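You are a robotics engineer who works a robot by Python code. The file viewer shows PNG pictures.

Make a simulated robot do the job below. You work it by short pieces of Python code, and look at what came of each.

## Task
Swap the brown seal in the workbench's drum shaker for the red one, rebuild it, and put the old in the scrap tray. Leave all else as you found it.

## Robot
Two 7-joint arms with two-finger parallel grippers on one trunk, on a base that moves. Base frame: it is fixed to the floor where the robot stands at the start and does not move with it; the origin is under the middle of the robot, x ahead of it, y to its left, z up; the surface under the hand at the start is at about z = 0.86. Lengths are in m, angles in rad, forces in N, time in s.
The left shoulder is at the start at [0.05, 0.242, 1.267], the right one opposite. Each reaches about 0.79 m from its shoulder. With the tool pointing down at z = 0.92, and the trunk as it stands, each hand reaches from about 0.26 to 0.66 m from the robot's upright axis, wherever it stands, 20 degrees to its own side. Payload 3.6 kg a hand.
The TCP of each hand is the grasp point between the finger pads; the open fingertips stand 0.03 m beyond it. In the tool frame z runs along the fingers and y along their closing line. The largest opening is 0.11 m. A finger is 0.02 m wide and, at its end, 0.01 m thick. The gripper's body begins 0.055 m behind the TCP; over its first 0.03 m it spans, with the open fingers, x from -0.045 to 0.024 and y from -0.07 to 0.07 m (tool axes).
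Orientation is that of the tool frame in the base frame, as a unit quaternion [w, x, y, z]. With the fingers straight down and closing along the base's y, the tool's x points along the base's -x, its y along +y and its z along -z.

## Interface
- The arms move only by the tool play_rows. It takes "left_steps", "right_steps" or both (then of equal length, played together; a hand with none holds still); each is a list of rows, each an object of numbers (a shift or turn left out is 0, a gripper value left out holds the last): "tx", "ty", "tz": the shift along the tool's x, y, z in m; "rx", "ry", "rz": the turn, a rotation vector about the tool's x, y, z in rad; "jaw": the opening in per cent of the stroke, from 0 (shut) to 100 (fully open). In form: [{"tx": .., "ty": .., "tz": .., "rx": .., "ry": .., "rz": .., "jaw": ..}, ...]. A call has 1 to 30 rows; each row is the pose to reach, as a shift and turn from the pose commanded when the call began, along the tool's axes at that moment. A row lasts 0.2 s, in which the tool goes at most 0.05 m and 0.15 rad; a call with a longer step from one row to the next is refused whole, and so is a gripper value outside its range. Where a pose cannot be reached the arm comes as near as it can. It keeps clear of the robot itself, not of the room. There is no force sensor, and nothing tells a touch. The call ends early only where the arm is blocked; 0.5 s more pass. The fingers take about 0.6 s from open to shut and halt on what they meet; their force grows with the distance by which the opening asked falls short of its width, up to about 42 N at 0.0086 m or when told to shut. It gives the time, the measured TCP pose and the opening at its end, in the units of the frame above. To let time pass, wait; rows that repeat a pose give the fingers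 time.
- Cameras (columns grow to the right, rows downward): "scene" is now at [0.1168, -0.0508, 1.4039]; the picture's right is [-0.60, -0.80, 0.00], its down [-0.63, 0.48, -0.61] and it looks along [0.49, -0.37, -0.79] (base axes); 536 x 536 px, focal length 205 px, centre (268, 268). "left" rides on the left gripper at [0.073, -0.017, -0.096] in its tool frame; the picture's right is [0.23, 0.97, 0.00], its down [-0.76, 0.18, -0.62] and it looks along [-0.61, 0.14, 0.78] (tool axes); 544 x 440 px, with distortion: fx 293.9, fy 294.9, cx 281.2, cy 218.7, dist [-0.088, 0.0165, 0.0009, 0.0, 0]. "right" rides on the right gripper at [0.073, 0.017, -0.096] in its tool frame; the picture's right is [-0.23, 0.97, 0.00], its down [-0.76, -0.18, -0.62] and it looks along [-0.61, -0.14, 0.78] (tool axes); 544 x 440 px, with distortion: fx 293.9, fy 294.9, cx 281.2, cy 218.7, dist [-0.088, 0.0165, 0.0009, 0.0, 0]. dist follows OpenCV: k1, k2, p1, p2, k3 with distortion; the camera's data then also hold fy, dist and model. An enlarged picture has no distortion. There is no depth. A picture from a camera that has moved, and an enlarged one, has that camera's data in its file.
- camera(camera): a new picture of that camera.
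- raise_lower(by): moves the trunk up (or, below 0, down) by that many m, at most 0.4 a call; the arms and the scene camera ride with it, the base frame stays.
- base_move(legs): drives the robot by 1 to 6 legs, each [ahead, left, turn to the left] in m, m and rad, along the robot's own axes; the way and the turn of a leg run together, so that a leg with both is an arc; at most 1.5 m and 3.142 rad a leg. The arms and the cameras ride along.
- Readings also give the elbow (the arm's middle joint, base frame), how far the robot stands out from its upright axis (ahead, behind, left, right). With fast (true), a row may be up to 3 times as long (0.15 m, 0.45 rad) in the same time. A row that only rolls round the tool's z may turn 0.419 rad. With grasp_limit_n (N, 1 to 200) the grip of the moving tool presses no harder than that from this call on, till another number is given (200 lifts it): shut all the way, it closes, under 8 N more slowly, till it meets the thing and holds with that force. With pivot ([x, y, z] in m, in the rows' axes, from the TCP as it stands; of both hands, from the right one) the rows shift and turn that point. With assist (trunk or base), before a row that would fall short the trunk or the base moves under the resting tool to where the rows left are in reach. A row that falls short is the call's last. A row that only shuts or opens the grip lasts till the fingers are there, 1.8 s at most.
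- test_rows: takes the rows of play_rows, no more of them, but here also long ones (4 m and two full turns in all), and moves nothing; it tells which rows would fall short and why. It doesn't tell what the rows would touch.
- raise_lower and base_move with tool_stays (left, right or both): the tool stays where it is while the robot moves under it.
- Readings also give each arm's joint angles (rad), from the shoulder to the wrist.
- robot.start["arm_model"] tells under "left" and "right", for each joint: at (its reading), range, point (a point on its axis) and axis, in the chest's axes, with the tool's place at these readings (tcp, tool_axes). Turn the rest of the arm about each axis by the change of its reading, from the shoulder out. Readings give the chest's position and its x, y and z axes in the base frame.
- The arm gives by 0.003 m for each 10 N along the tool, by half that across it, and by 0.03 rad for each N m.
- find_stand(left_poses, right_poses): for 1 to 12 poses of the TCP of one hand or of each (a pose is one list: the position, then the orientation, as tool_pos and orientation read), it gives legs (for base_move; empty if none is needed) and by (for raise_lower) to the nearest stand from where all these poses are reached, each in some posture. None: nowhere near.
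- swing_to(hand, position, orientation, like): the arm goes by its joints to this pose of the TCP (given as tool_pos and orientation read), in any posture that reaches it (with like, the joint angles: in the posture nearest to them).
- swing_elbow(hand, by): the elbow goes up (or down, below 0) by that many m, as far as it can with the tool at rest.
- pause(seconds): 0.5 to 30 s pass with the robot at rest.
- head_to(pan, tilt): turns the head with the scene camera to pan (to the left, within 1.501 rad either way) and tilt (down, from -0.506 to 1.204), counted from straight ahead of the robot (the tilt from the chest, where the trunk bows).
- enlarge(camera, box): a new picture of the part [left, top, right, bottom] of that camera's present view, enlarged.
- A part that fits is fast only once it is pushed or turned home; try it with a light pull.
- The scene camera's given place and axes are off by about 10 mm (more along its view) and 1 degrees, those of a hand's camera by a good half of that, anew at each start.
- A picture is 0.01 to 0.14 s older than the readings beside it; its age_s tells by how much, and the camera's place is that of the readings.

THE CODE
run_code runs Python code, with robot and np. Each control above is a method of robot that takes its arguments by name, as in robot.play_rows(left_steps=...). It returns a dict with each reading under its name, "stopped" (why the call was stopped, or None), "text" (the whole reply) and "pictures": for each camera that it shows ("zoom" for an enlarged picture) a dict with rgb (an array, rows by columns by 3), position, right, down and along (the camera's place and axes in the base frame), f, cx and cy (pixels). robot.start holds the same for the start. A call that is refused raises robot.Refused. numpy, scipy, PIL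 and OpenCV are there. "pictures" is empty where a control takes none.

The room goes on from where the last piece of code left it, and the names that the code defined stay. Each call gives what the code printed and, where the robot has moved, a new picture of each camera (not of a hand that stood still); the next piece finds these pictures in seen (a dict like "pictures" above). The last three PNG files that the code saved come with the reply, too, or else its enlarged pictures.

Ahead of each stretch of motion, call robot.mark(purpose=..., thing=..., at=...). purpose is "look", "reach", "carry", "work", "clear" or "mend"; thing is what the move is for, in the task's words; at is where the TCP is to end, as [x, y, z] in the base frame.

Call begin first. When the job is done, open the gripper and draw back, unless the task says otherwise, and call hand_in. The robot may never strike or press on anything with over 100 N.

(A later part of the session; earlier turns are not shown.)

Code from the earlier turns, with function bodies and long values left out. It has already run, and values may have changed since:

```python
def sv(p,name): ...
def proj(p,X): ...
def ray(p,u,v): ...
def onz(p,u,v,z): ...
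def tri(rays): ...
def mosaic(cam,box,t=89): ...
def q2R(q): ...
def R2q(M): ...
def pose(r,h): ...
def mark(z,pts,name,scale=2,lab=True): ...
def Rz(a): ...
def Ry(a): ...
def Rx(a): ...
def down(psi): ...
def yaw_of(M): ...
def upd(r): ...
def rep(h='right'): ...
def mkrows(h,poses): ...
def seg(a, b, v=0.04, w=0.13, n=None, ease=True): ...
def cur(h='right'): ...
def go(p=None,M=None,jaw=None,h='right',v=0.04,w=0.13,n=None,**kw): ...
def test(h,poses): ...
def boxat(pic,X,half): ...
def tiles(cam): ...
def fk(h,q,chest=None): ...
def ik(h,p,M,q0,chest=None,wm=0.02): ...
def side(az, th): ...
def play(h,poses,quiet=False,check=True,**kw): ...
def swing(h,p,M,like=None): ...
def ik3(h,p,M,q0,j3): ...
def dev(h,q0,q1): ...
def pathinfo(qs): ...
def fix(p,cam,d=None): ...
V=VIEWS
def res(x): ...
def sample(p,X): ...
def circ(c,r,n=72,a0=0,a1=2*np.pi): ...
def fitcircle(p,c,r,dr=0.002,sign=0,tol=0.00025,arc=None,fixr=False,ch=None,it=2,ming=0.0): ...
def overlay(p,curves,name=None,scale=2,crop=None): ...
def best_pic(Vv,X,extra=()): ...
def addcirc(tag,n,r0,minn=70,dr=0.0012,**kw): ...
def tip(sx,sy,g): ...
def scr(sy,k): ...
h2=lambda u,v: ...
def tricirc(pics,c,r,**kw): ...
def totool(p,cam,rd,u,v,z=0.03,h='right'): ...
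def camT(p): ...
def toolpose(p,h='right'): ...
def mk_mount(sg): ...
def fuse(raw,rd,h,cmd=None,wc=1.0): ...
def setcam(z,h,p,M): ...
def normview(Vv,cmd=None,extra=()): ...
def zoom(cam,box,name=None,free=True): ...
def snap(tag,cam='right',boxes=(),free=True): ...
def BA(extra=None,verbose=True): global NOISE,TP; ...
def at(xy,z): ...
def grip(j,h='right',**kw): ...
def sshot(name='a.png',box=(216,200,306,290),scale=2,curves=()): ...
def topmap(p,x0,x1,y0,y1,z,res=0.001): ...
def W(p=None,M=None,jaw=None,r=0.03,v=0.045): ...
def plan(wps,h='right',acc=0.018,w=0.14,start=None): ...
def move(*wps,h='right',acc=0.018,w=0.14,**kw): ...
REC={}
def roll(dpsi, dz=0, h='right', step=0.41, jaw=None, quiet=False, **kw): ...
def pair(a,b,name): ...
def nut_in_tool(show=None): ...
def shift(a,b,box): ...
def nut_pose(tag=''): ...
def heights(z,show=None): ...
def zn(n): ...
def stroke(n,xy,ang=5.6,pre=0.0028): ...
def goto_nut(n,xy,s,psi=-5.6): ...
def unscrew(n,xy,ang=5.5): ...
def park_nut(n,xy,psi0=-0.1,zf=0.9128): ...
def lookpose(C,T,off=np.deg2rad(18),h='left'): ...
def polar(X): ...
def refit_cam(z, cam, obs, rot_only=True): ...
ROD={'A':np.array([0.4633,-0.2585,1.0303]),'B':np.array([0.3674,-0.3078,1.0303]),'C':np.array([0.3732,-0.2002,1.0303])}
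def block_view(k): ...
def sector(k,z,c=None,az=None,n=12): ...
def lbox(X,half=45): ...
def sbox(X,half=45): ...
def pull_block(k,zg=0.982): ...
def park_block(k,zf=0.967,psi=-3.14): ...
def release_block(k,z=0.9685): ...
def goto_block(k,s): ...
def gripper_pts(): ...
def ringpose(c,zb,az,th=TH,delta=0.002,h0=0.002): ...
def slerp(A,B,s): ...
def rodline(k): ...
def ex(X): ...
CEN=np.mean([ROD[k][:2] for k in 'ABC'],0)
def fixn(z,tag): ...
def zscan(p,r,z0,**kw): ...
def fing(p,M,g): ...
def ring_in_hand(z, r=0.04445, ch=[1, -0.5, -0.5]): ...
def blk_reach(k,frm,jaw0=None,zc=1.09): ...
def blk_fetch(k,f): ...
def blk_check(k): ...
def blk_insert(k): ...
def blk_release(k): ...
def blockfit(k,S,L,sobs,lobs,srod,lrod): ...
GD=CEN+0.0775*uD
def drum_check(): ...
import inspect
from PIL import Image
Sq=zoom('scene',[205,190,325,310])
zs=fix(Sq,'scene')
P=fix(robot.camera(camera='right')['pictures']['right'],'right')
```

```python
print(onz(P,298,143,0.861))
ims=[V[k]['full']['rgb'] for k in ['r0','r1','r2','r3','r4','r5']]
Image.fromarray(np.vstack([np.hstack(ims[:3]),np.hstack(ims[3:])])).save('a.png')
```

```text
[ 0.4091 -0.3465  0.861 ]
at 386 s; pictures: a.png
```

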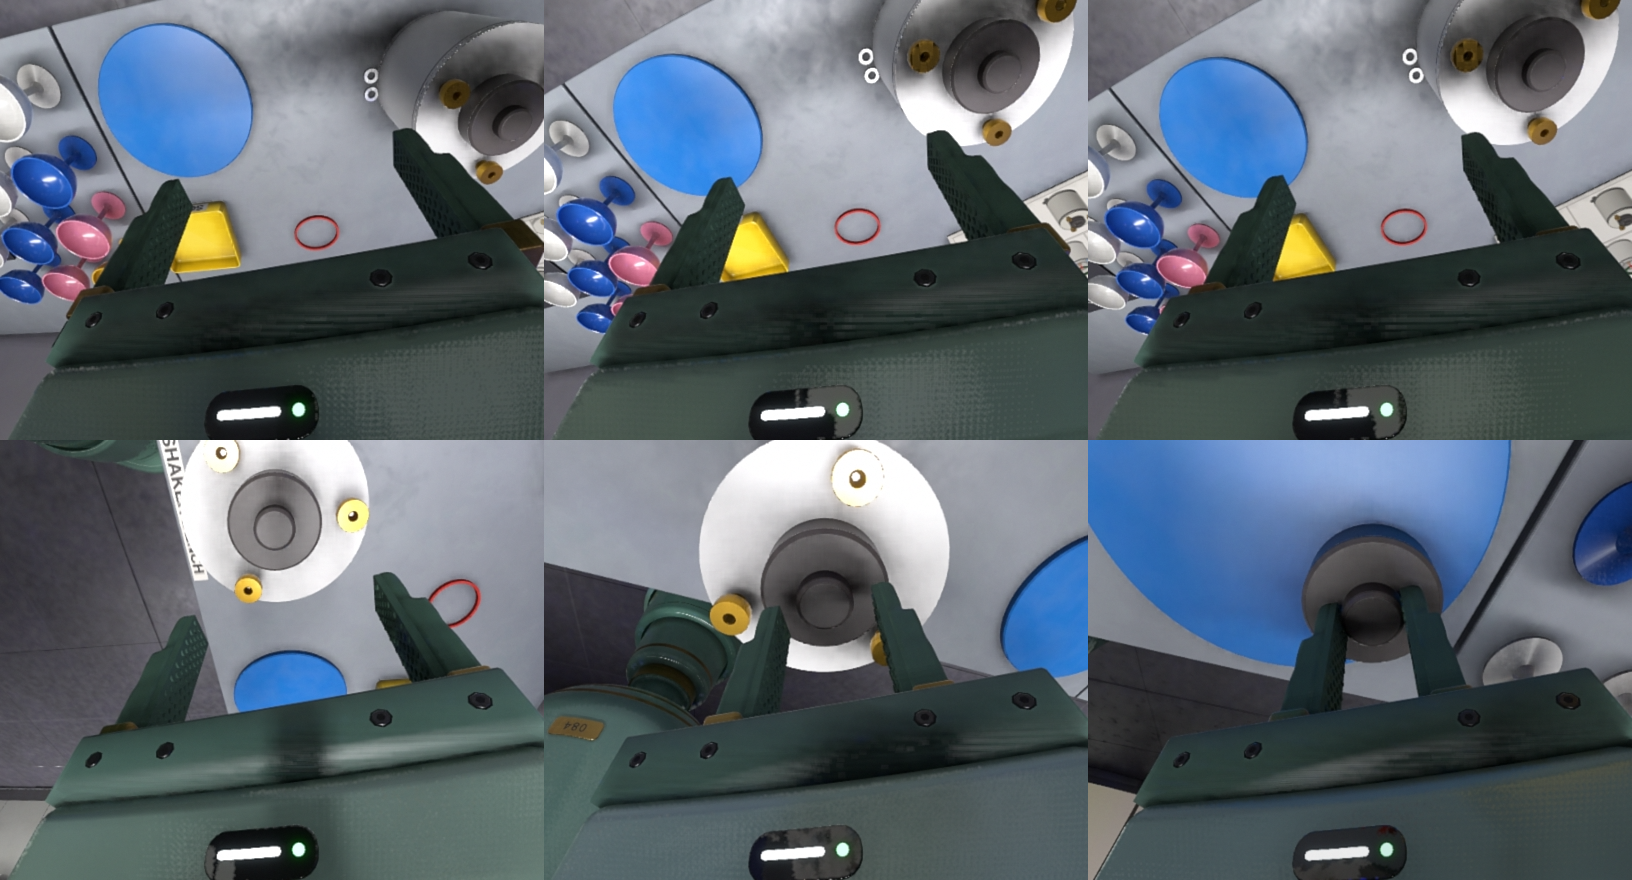

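```python
print(REC['green']['src'],REC['green']['dst'])
Sg=zoom('scene',[315,205,395,275]);zg=fix(Sg,'scene');sv(Sg,'a.png')
print('green on mat',fitcircle(zg,(0.412,-0.652,0.9055-1.0365+1.0117),0.0455,dr=0.004))
print('tube',fitcircle(zs,(0.4021,-0.2546,1.008),0.04127,dr=0.0015))
sv(REC['green']['pic'],'b.png')
```

```text
(array([ 0.4015, -0.2553,  1.0365]), array([[ 0.9986, -0.0534,  0.    ],
       [-0.0534, -0.9986,  0.    ],
       [ 0.    ,  0.    , -1.    ]])) (array([ 0.412 , -0.652 ,  0.9055]), array([[ 0.9318,  0.3631,  0.    ],
       [ 0.3631, -0.9318,  0.    ],
       [ 0.    ,  0.    , -1.    ]]))
green on mat (array([ 0.4118, -0.6531,  0.8807]), np.float64(0.0455680388886571), 93)
tube (array([ 0.4032, -0.255 ,  1.008 ]), np.float64(0.04130563139993732), 101)
at 386 s; pictures: a.png, b.png
```

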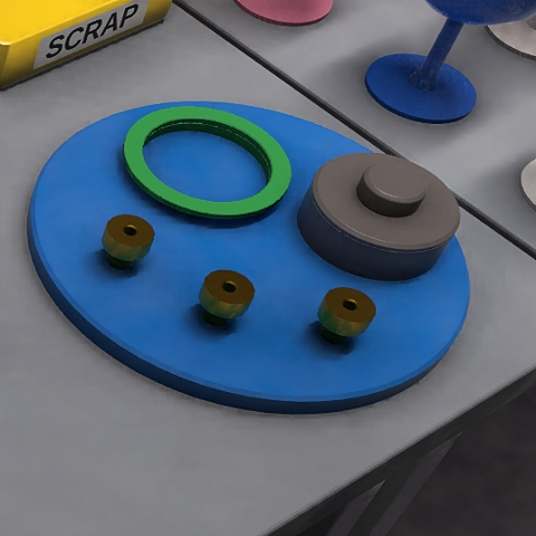

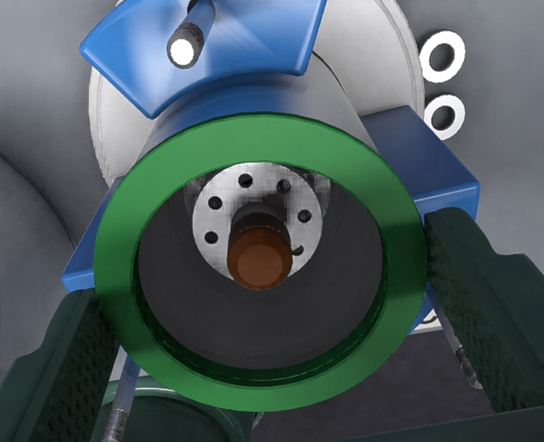

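```python
robot.mark(purpose='clear',thing='outer drum',at=list(at(GD,1.07)))
go(at(GD,0.9915),jaw=14,n=2)
G=np.array([0.412,-0.652])
robot.mark(purpose='reach',thing='green ring',at=list(at(G,0.9055)))
move(W(at(GD,1.075),down(-2.67),14,r=0.03),W(at((0.43,-0.42),1.07),down(-2.7),50,r=0.04),W(at(G,1.0),down(-2.77),92,r=0.04),W(at(G,0.935),down(-2.77),92,v=0.03))
H=zoom('right',[150,30,430,257],'a.png');h=fix(H,'right')
print(fitcircle(h,at(G,0.8807),0.0455,dr=0.003), fitcircle(h,at(G,0.8807),0.035,dr=0.003))
```

```text
t=386.9 right p=[ 0.4352 -0.3251  0.9912] yaw=-2.669 dp(mm)=[-1.4 -0.5 -0.3] drot=[0.     0.     0.0009] gap=0.0151 j=[1.936, 1.04, -2.164, 1.894, -1.951, 1.408, -0.065] stop=None
rows 15
t=390.4 right p=[ 0.411  -0.6525  0.9356] yaw=-2.770 dp(mm)=[-1.  -0.5  0.6] drot=[-0.0004  0.002   0.0005] gap=0.1012 j=[1.665, 1.255, -2.117, 0.96, -1.614, 1.337, -1.119] stop=None
(array([ 0.4121, -0.6515,  0.8807]), np.float64(0.045623826321419016), 113) (array([ 0.4122, -0.6515,  0.8807]), np.float64(0.03497696886928812), 85)
at 390 s; pictures: scene, right, a.png
```

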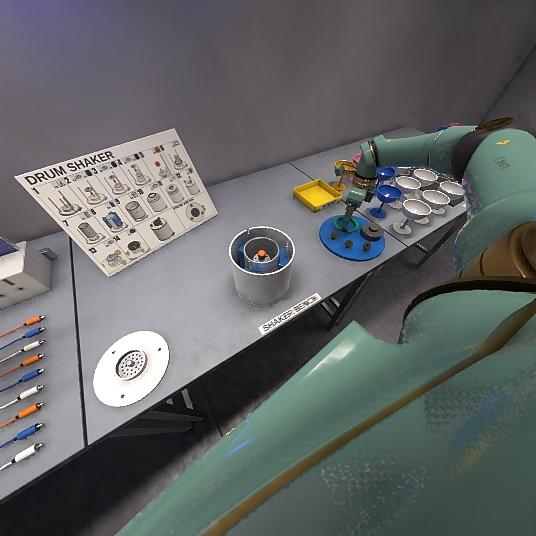

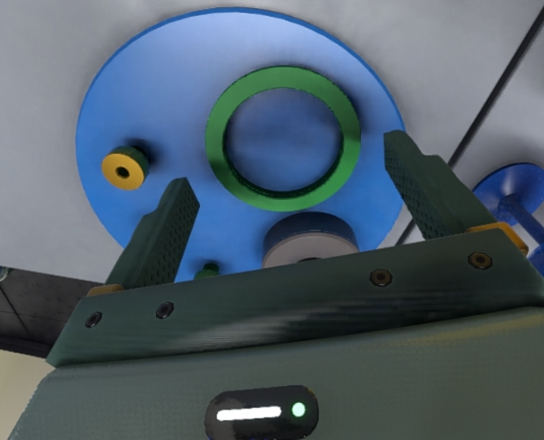

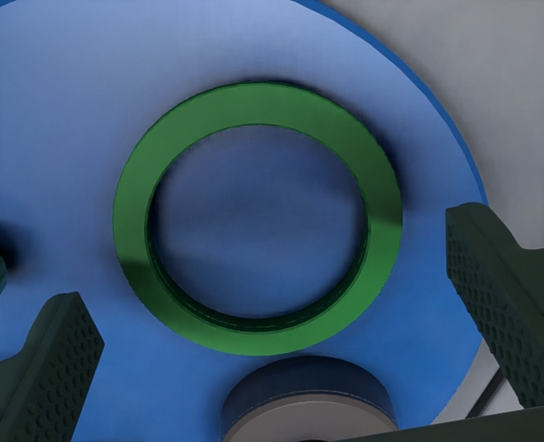

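```python
G=np.array([0.4121,-0.6516])
go(at(G,0.9052),jaw=90,v=0.012)
grip(0,grasp_limit_n=16)
H=zoom('right',[150,30,430,257],'a.png');h=fix(H,'right')
print(fitcircle(h,at(G,0.8807),0.0455,dr=0.002), fitcircle(h,at(G,0.8807),0.035,dr=0.002))
Sq=zoom('scene',[220,212,305,297]);zs=fix(Sq,'scene');sv(Sq,'b.png')
print('tube',fitcircle(zs,(0.4021,-0.2546,1.008),0.04127,dr=0.0015),'drum',fitcircle(zs,at(CEN,1.012),0.0801,dr=0.002))
L=zoom('left',lbox(at(CEN,1.0),50));zl=fix(L,'left');sv(L,'c.png')
print('tube',fitcircle(zl,(0.4021,-0.2546,1.008),0.04127,dr=0.0015),'drum',fitcircle(zl,at(CEN,1.012),0.0801,dr=0.003))
```

```text
t=391.7 right p=[ 0.4123 -0.6523  0.9054] yaw=-2.770 dp(mm)=[ 0.2 -0.7  0.2] drot=[-0.0007  0.0039  0.0005] gap=0.0992 j=[1.552, 1.204, -2.091, 0.887, -1.529, 1.262, -1.131] stop=None
t=392.4 right p=[ 0.4121 -0.6527  0.9057] yaw=-2.770 dp(mm)=[ 0.  -1.1  0.5] drot=[-0.0027  0.0036  0.0005] gap=0.0902 j=[1.55, 1.204, -2.091, 0.883, -1.529, 1.264, -1.134] stop=None
(array([ 0.4123, -0.6521,  0.8807]), np.float64(0.04536112482646773), 104) (array([ 0.4125, -0.652 ,  0.8807]), np.float64(0.03476513057570494), 88)
tube (array([ 0.403 , -0.2551,  1.008 ]), np.float64(0.04133223160823994), 118) drum (array([ 0.4013, -0.2558,  1.012 ]), np.float64(0.08009576744323502), 120)
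tube (array([ 0.4034, -0.2544,  1.008 ]), np.float64(0.04133061283651453), 70) drum (array([ 0.403 , -0.2576,  1.012 ]), np.float64(0.07966080165027335), 65)
at 392 s; pictures: scene, right, a.png, b.png, c.png
```

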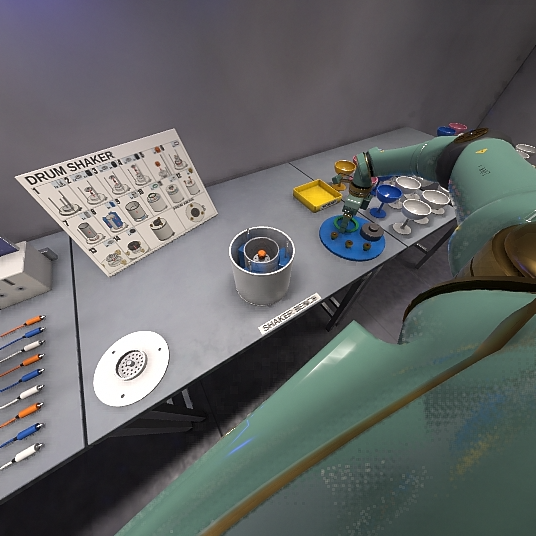

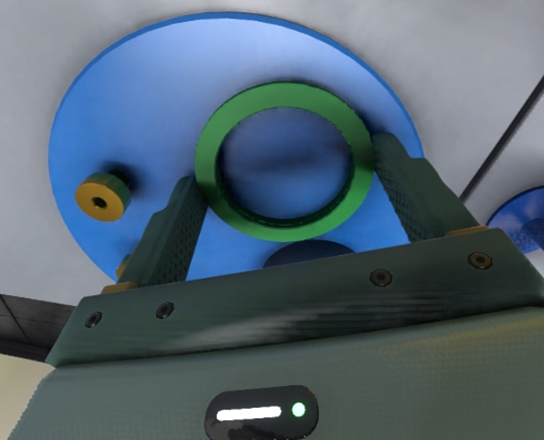

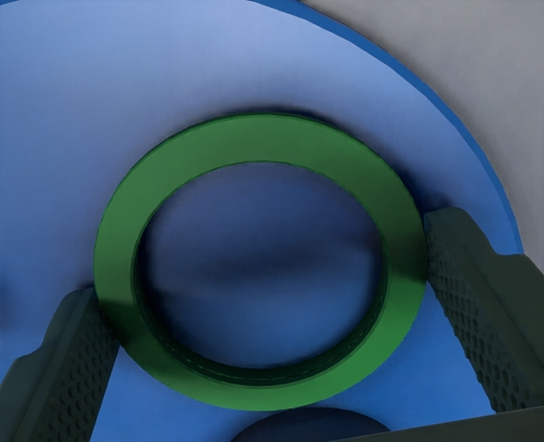

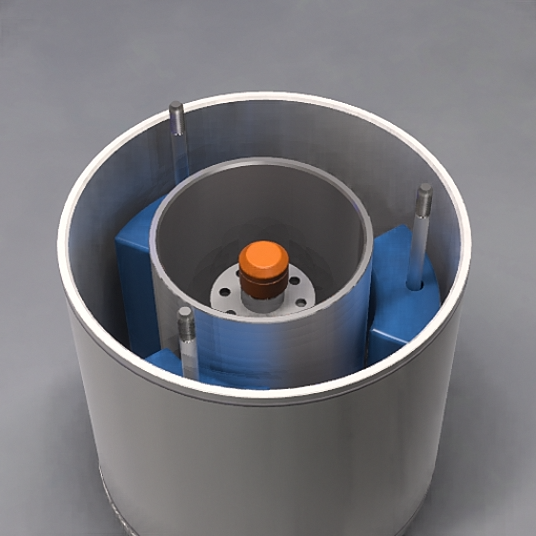

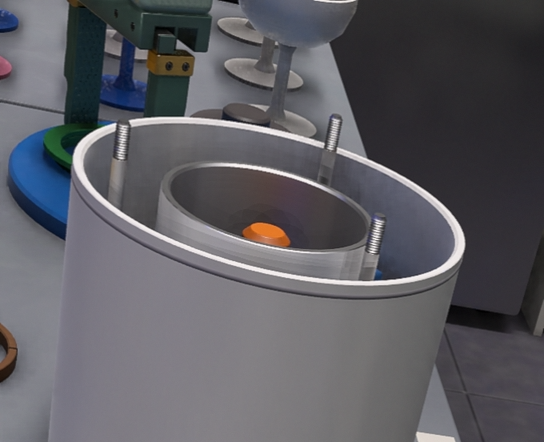

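```python
TC=np.array([0.4024,-0.2548])
robot.mark(purpose='carry',thing='green ring',at=list(at(TC,1.0365)))
move(W(at(G,0.98),down(-2.77),0,r=0.05),W(at((0.41,-0.44),1.10),down(-3.0),0,r=0.06),W(at(TC,1.10),down(-3.195),0,r=0.025),W(at(TC,1.062),down(-3.195),0,v=0.02))
H=zoom('right',[150,30,430,257],'a.png');h=fix(H,'right')
zr=1.062-0.0248
print('ring',fitcircle(h,at(TC,zr),0.0455,dr=0.002), fitcircle(h,at(TC,zr),0.035,dr=0.002))
print('tube',fitcircle(h,at(TC,1.008),0.04127,dr=0.0015,fixr=True),fitcircle(h,at(TC,1.008),0.0435,dr=0.0015))
print('drum',fitcircle(h,at(CEN,1.012),0.0801,dr=0.002,fixr=True))
overlay(h,[circ(at(TC,1.008),0.04127,100),circ(at(TC,zr),0.0455,100),circ(at(CEN,1.012),0.0801,100)],'a.png')
Sq=zoom('scene',[220,205,305,290]);zs=fix(Sq,'scene');overlay(zs,[circ(at(TC,1.008),0.04127,100),circ(at(TC,zr),0.0455,100)],'b.png')
print('scene ring',fitcircle(zs,at(TC,zr),0.0455,dr=0.002),'tube',fitcircle(zs,at(TC,1.008),0.04127,dr=0.0015))
L=zoom('left',lbox(at(CEN,1.02),40));zl=fix(L,'left');overlay(zl,[circ(at(TC,1.008),0.04127,100),circ(at(TC,zr),0.0455,100)],'c.png')
```

```text
rows 15
t=395.8 right p=[ 0.4017 -0.2545  1.0626] yaw=3.096 dp(mm)=[-0.7  0.3  0.6] drot=[-0.0021 -0.0039  0.0074] gap=0.0901 j=[1.909, 1.012, -1.862, 2.112, -2.035, 1.721, 0.599] stop=None
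ring (array([ 0.4025, -0.2548,  1.0372]), np.float64(0.04544361440910716), 91) (array([ 0.4025, -0.2548,  1.0372]), np.float64(0.034785594878767465), 85)
tube (array([ 0.4031, -0.255 ,  1.008 ]), 0.04127, 86) (array([ 0.4031, -0.255 ,  1.008 ]), np.float64(0.043781184041877065), 90)
drum (array([ 0.4021, -0.256 ,  1.012 ]), 0.0801, 71)
scene ring (array([ 0.4019, -0.2547,  1.0372]), np.float64(0.04574889415679374), 69) tube (array([ 0.4021, -0.2545,  1.008 ]), np.float64(0.04037140734994772), 79)
at 396 s; pictures: scene, right, a.png, b.png, c.png
```

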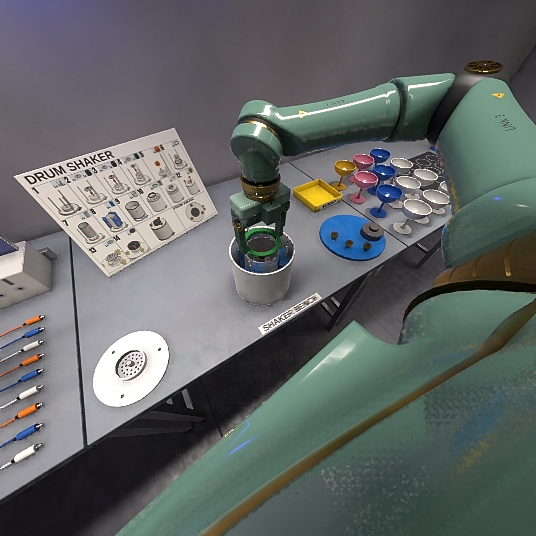

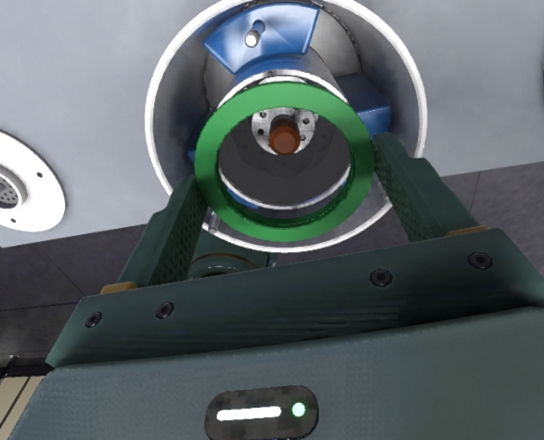

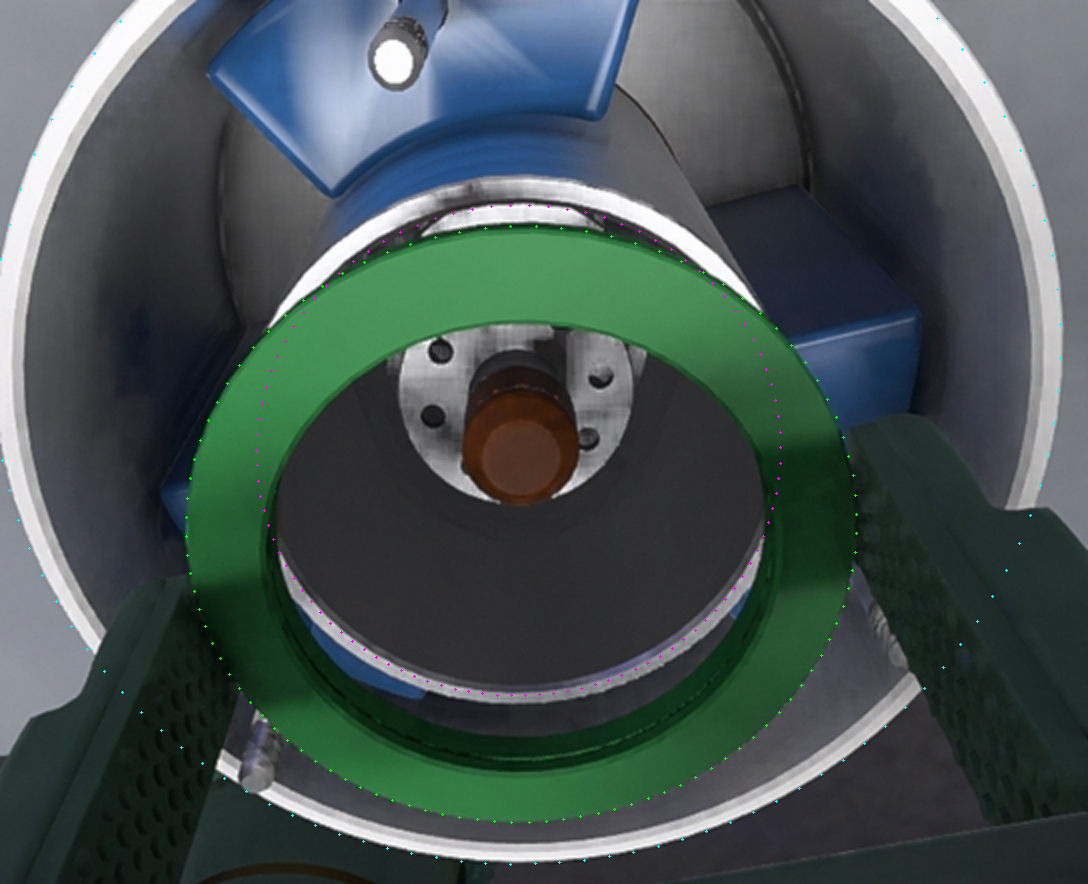

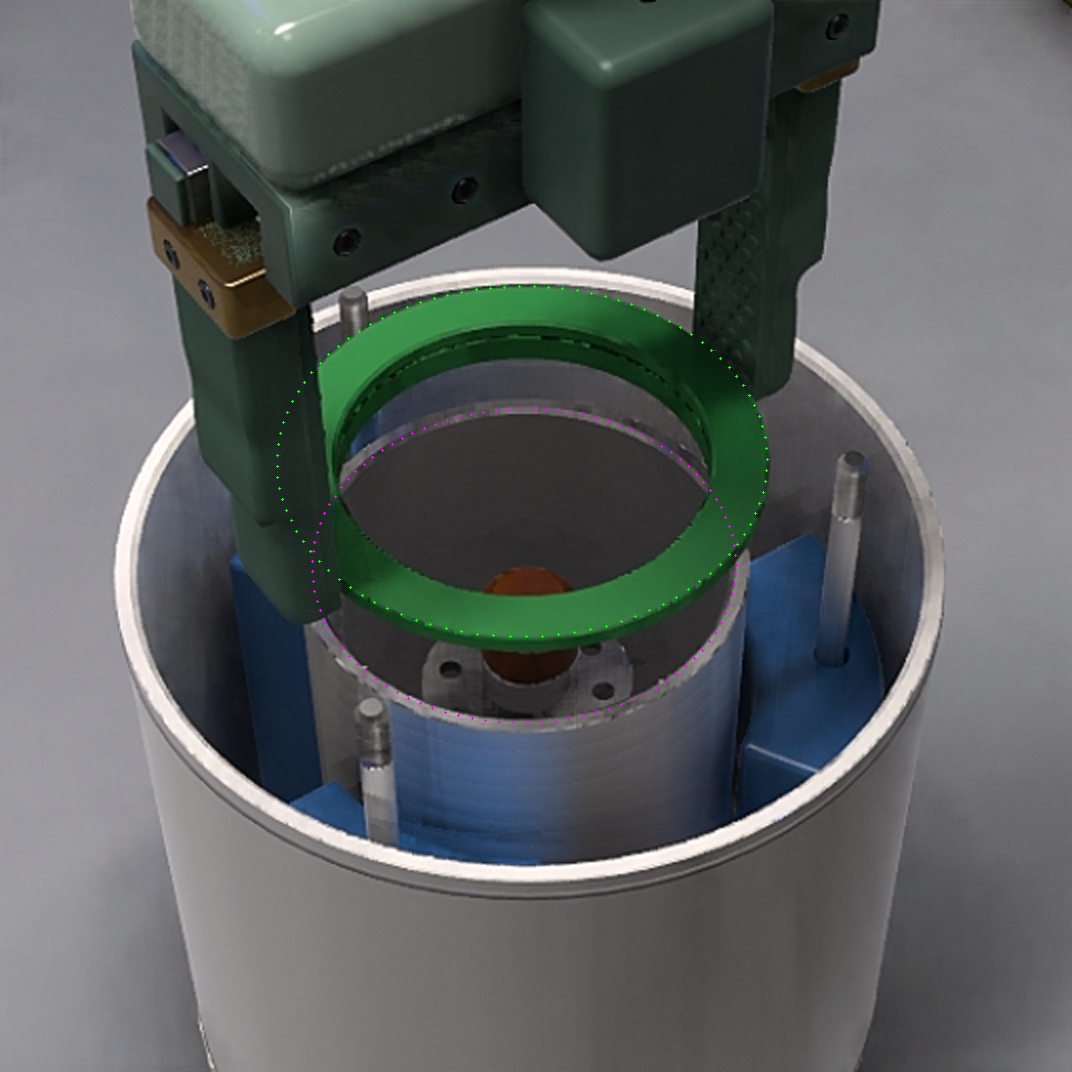

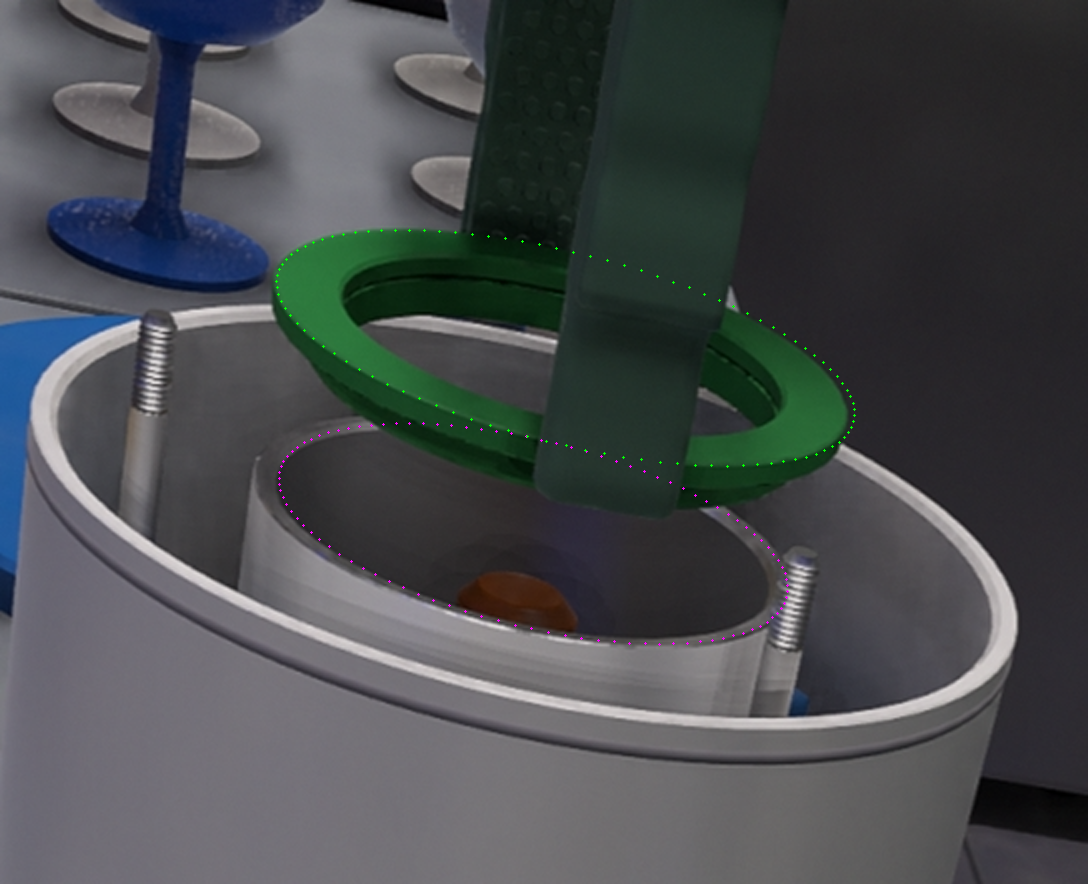

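```python
TC=np.array([0.4028,-0.2549])
move(W(at(TC,1.046),down(-3.195),0,v=0.008,r=0.003),W(at(TC,1.0353),down(-3.195),0,v=0.003))
H=zoom('right',[150,30,430,257]);h=fix(H,'right');pair(REC['green']['pic'],H,'a.png')
Sq=zoom('scene',[220,212,305,297]);zs=fix(Sq,'scene');overlay(zs,[circ(at(TC,1.0117),0.0455,100)],'b.png')
L=zoom('left',lbox(at(CEN,1.01),40));zl=fix(L,'left');overlay(zl,[circ(at(TC,1.0117),0.0455,100)],'c.png')
print(tricirc([h,zs,zl],at(TC,1.0117),0.035,dr=0.002))
```

```text
rows 6
t=397.2 right p=[ 0.4035 -0.2551  1.0372] yaw=3.096 dp(mm)=[ 0.7 -0.2  1.9] drot=[-0.0021 -0.0039  0.0074] gap=0.0901 j=[1.847, 1.007, -1.876, 2.101, -2.07, 1.665, 0.625] stop=None
[ 0.4037 -0.2551  1.0113] r [34.72 35.03 34.65] n [93, 98, 68] e [0.2 0.5 0.5]
(array([ 0.4037, -0.2551,  1.0113]), np.float64(0.03480142919943587))
at 397 s; pictures: scene, right, a.png, b.png, c.png
```

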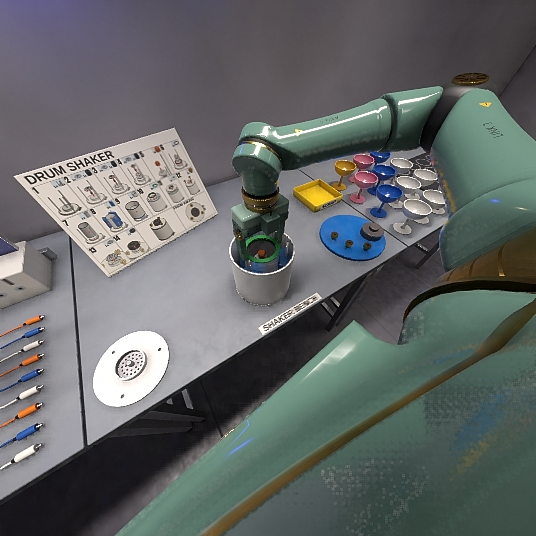

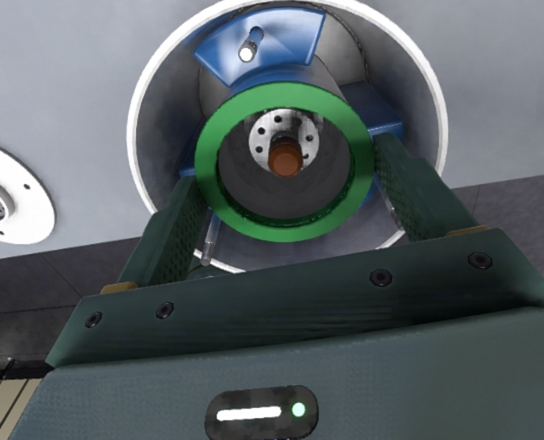

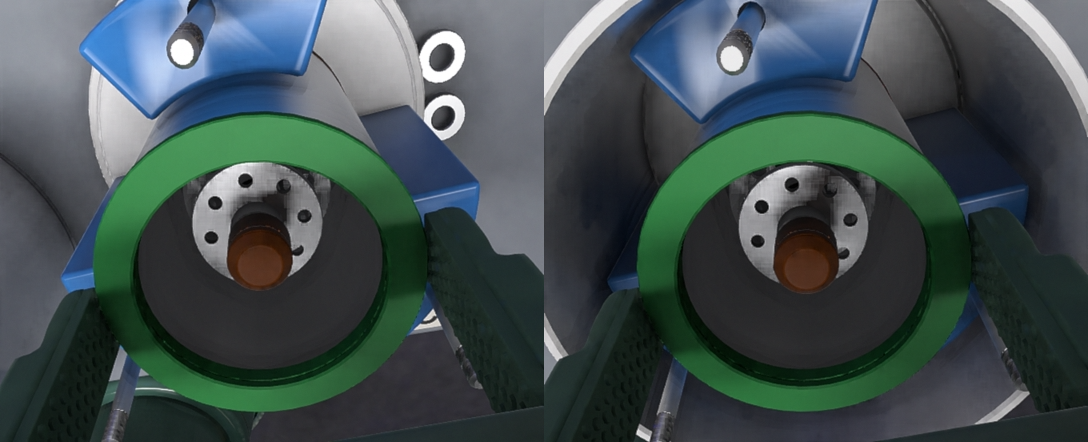

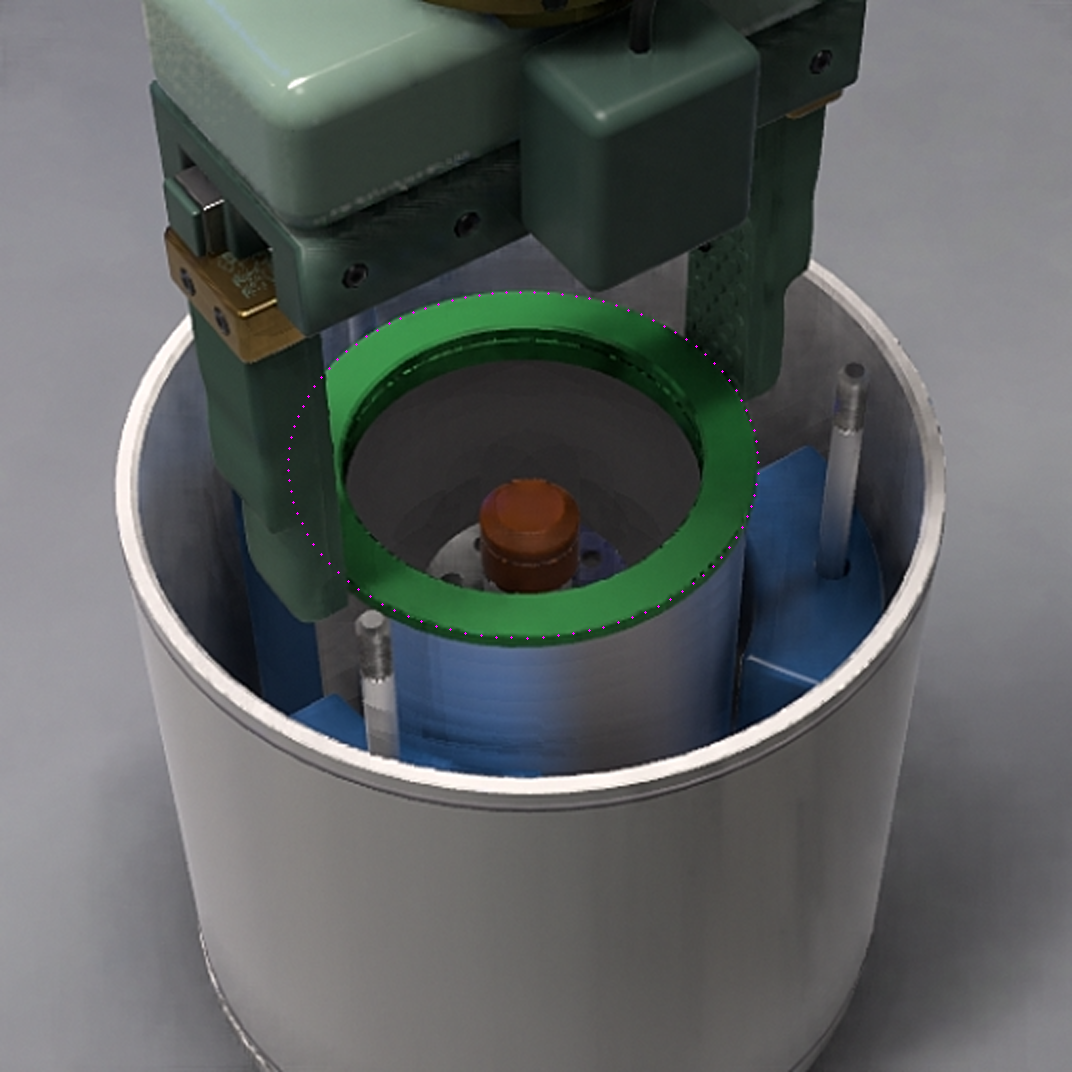

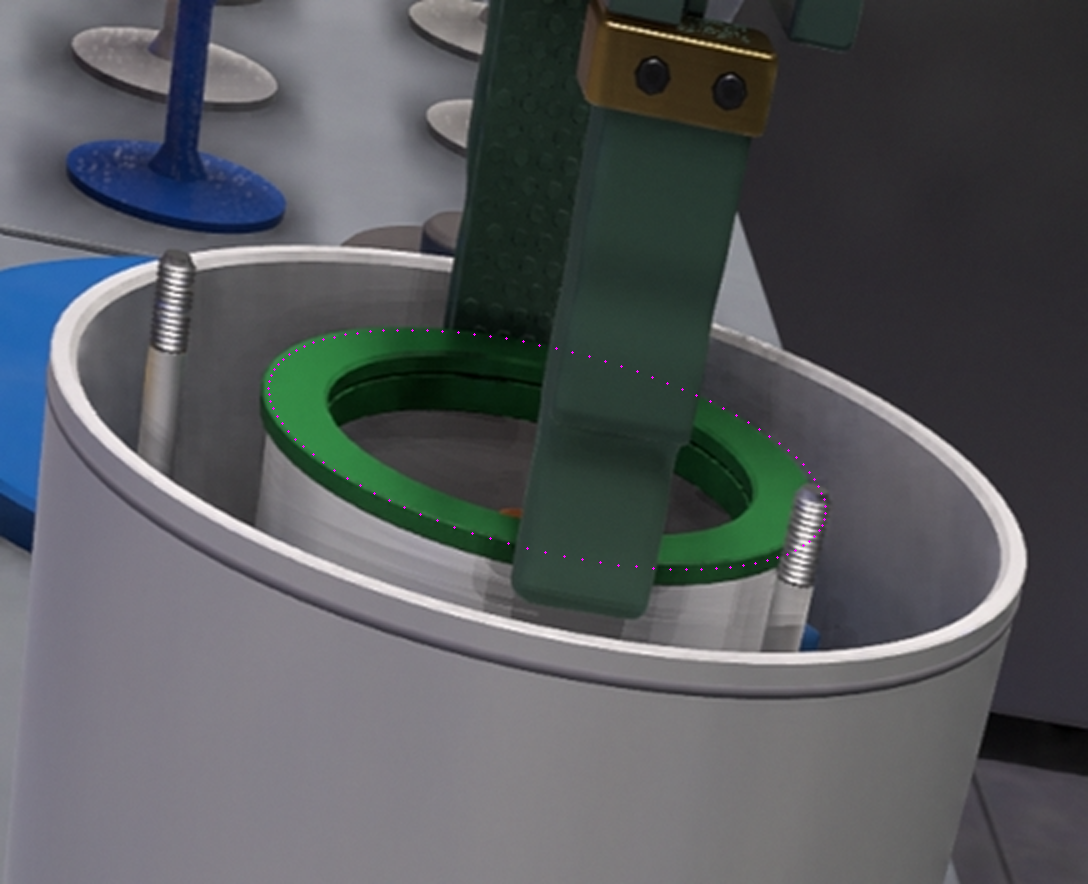

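```python
robot.mark(purpose='clear',thing='green ring',at=list(at(TC,1.09)))
go(at(TC,1.0362),jaw=90,n=2)
LD=np.array([0.40,0.12])
robot.mark(purpose='reach',thing='lid',at=list(at(LD,0.897)))
move(W(at(TC,1.09),down(-3.195),90,r=0.025),W(at((0.40,-0.12),1.085),down(-3.0),80,r=0.05),W(at(LD,0.99),down(-2.7),72,r=0.04),W(at(LD,0.93),down(-2.7),72,v=0.03))
H=zoom('right',[130,0,430,243]);h=fix(H,'right');pair(REC['lid']['pic_dst'],H,'a.png')
zl_=0.897-1.0502
print('lid',fitcircle(h,at(LD,1.018+zl_),0.080,dr=0.003),'neck',fitcircle(h,at(LD,1.032+zl_),0.033,dr=0.002))
Sq=zoom('scene',[220,212,305,297]);zs=fix(Sq,'scene');sv(Sq,'b.png')
print('ring',fitcircle(zs,at(TC,1.0117),0.0455,dr=0.002),'drum',fitcircle(zs,at(CEN,1.012),0.0801,dr=0.002))
```

```text
t=398.0 right p=[ 0.4035 -0.2553  1.0368] yaw=3.088 dp(mm)=[ 0.7 -0.4  0.6] drot=[-0.0041 -0.0019 -0.0006] gap=0.0991 j=[1.845, 1.007, -1.876, 2.1, -2.07, 1.665, 0.63] stop=None
rows 15
t=401.5 right p=[0.3998 0.1205 0.9315] yaw=-2.698 dp(mm)=[-0.2  0.5  1.5] drot=[-0.0004  0.002   0.0023] gap=0.0801 j=[1.527, -0.197, -1.862, 1.269, -2.063, 1.522, 0.606] stop=None
lid (array([0.4004, 0.1209, 0.8648]), np.float64(0.07995921505757872), 92) neck (array([0.4009, 0.121 , 0.8788]), np.float64(0.03283362257085026), 91)
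ring (array([ 0.4032, -0.255 ,  1.0117]), np.float64(0.045534497819617964), 65) drum (array([ 0.4014, -0.2557,  1.012 ]), np.float64(0.08005155770840418), 73)
at 401 s; pictures: scene, right, a.png, b.png
```

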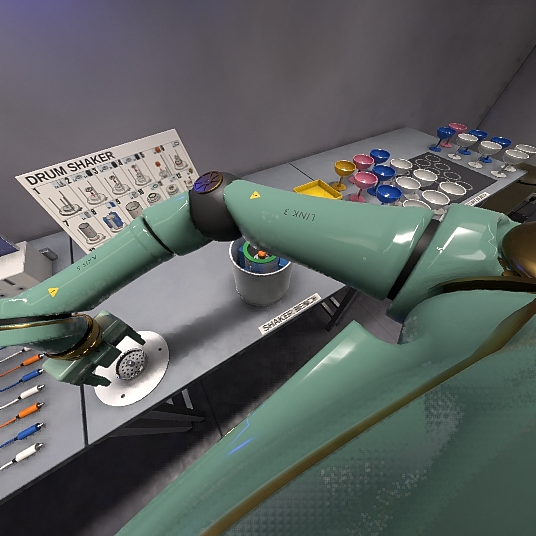

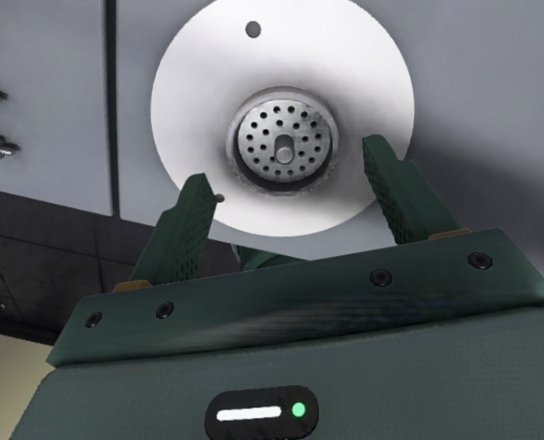

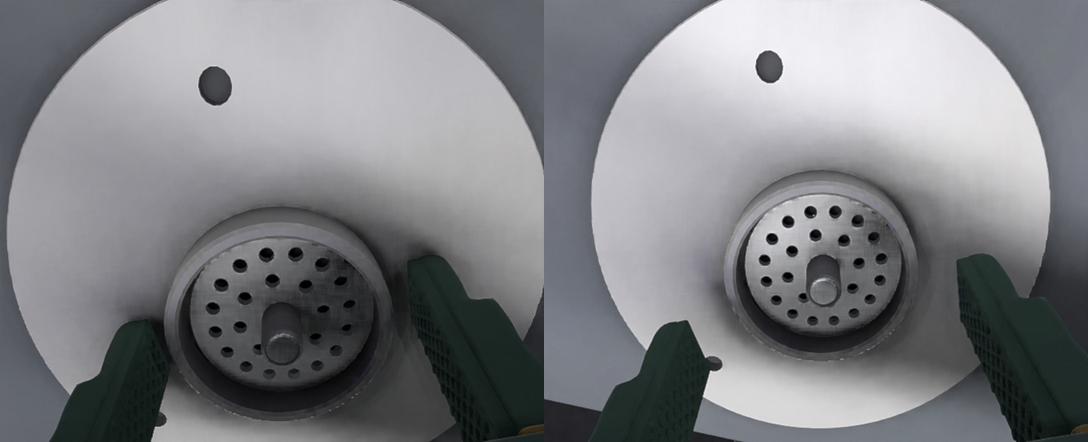

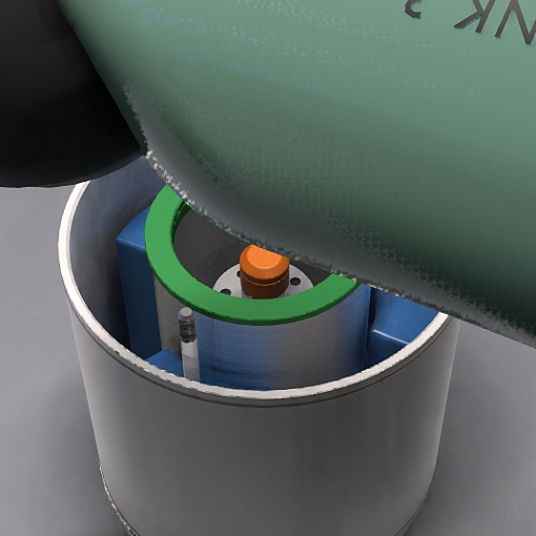

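```python
LD=np.array([0.4004,0.1205])
go(at(LD,0.897),jaw=68,v=0.012)
grip(0,grasp_limit_n=40)
H=zoom('right',[130,0,430,243]);h=fix(H,'right');pair(REC['lid']['pic'],H,'a.png')
HA=zoom('right',[215,5,305,78]);pair(REC['lid']['holeA'],HA,'b.png')
print('lid',fitcircle(h,at(LD,1.018+zl_),0.080,dr=0.003),'neck',fitcircle(h,at(LD,1.032+zl_),0.033,dr=0.002))
```

```text
t=402.8 right p=[0.4007 0.1199 0.8976] yaw=-2.698 dp(mm)=[ 0.3 -0.6  0.6] drot=[0.003  0.0048 0.0023] gap=0.0763 j=[1.456, -0.215, -1.895, 1.208, -2.087, 1.464, 0.606] stop=None
t=404.2 right p=[0.4005 0.1199 0.8975] yaw=-2.700 dp(mm)=[ 0.1 -0.6  0.5] drot=[ 0.003   0.0048 -0.0001] gap=0.0653 j=[1.456, -0.215, -1.895, 1.208, -2.087, 1.464, 0.606] stop=None
lid (array([0.4003, 0.1204, 0.8648]), np.float64(0.07989024981177062), 51) neck (array([0.4008, 0.1207, 0.8788]), np.float64(0.032705903425597566), 86)
at 404 s; pictures: scene, right, a.png, b.png
```

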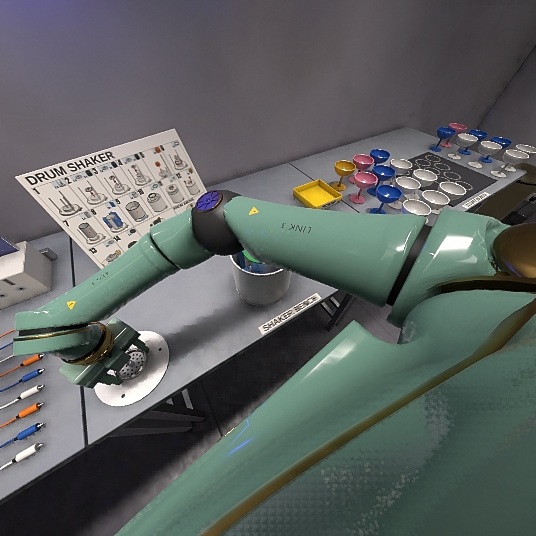

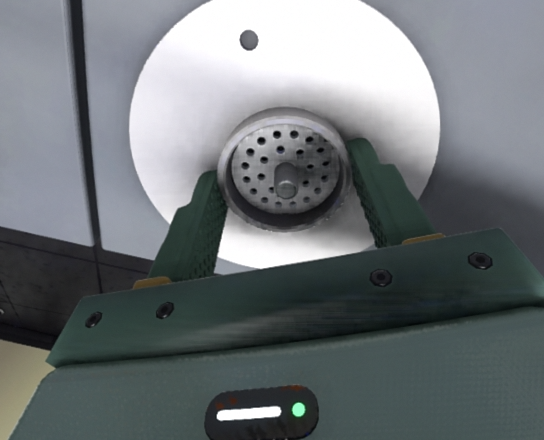

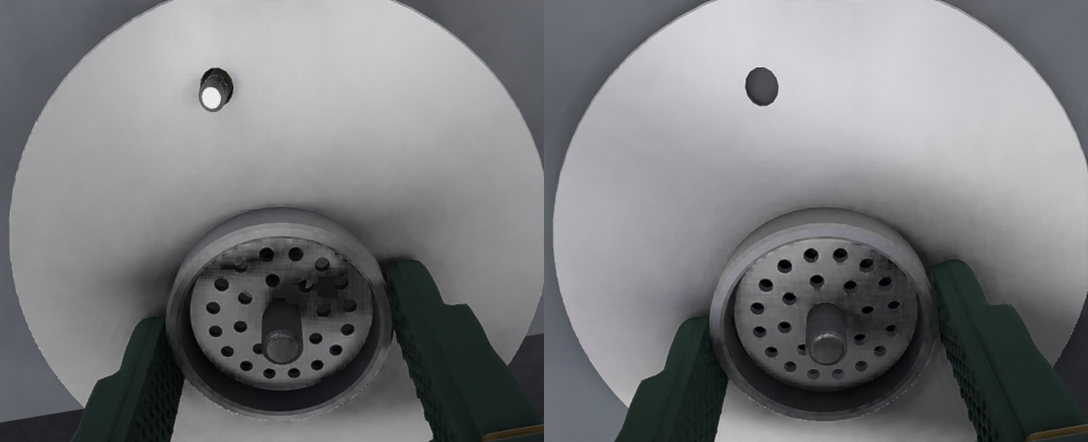

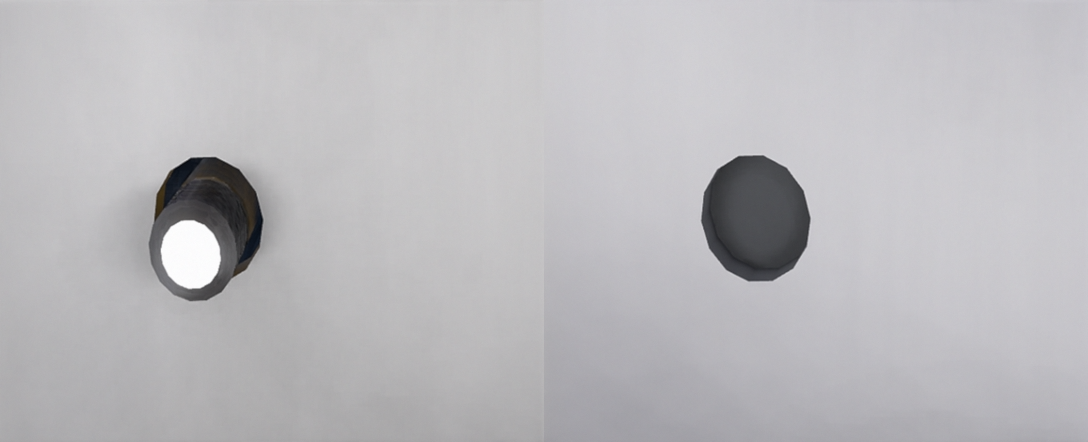

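```python
LC=np.array([0.4017,-0.2557])
robot.mark(purpose='carry',thing='lid',at=list(at(LC,1.0502)))
move(W(at((0.40,0.115),0.99),down(-2.7),0,r=0.05),W(at((0.40,-0.03),1.10),down(-2.9),0,r=0.06),W(at(LC,1.10),down(-3.2),0,r=0.02),W(at(LC,1.073),down(-3.2),0,v=0.012))
def lid_check():
    zt=cur()[0][2]-0.0322
    HA=zoom('right',[215,5,305,78]);ha=fix(HA,'right');sv(HA,'a.png')
    out={}
    Ss=[]
    for n in 'ABC':
        S=zoom('scene',sbox(at(ROD[n],1.036),12));Ss.append(S)
    Image.fromarray(np.hstack([s['rgb'] for s in Ss])).save('b.png')
    L=zoom('left',lbox(at(CEN,1.03),45));sv(L,'c.png')
    return ha,[fix(s,'scene') for s in Ss],fix(L,'left'),zt
ha,ss,zl,zt=lid_check()
print('holeA',fitcircle(ha,at(ROD['A'],zt),0.0036,dr=0.001,tol=0.00015),'tipA',fitcircle(ha,at(ROD['A'],1.0304),0.0017,dr=0.001,sign=-1,tol=0.0001))
```

```text
rows 15
t=407.7 right p=[ 0.4009 -0.2548  1.0728] yaw=3.088 dp(mm)=[-0.8  0.9 -0.2] drot=[0.     0.     0.0044] gap=0.0653 j=[1.922, 1.014, -1.85, 2.107, -2.021, 1.747, 0.581] stop=None
holeA (array([ 0.4636, -0.2584,  1.0408]), np.float64(0.0039252148036373734), 103) tipA (array([ 0.4638, -0.2587,  1.0304]), np.float64(0.0020090844999753874), 120)
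at 408 s; pictures: scene, right, a.png, b.png, c.png
```

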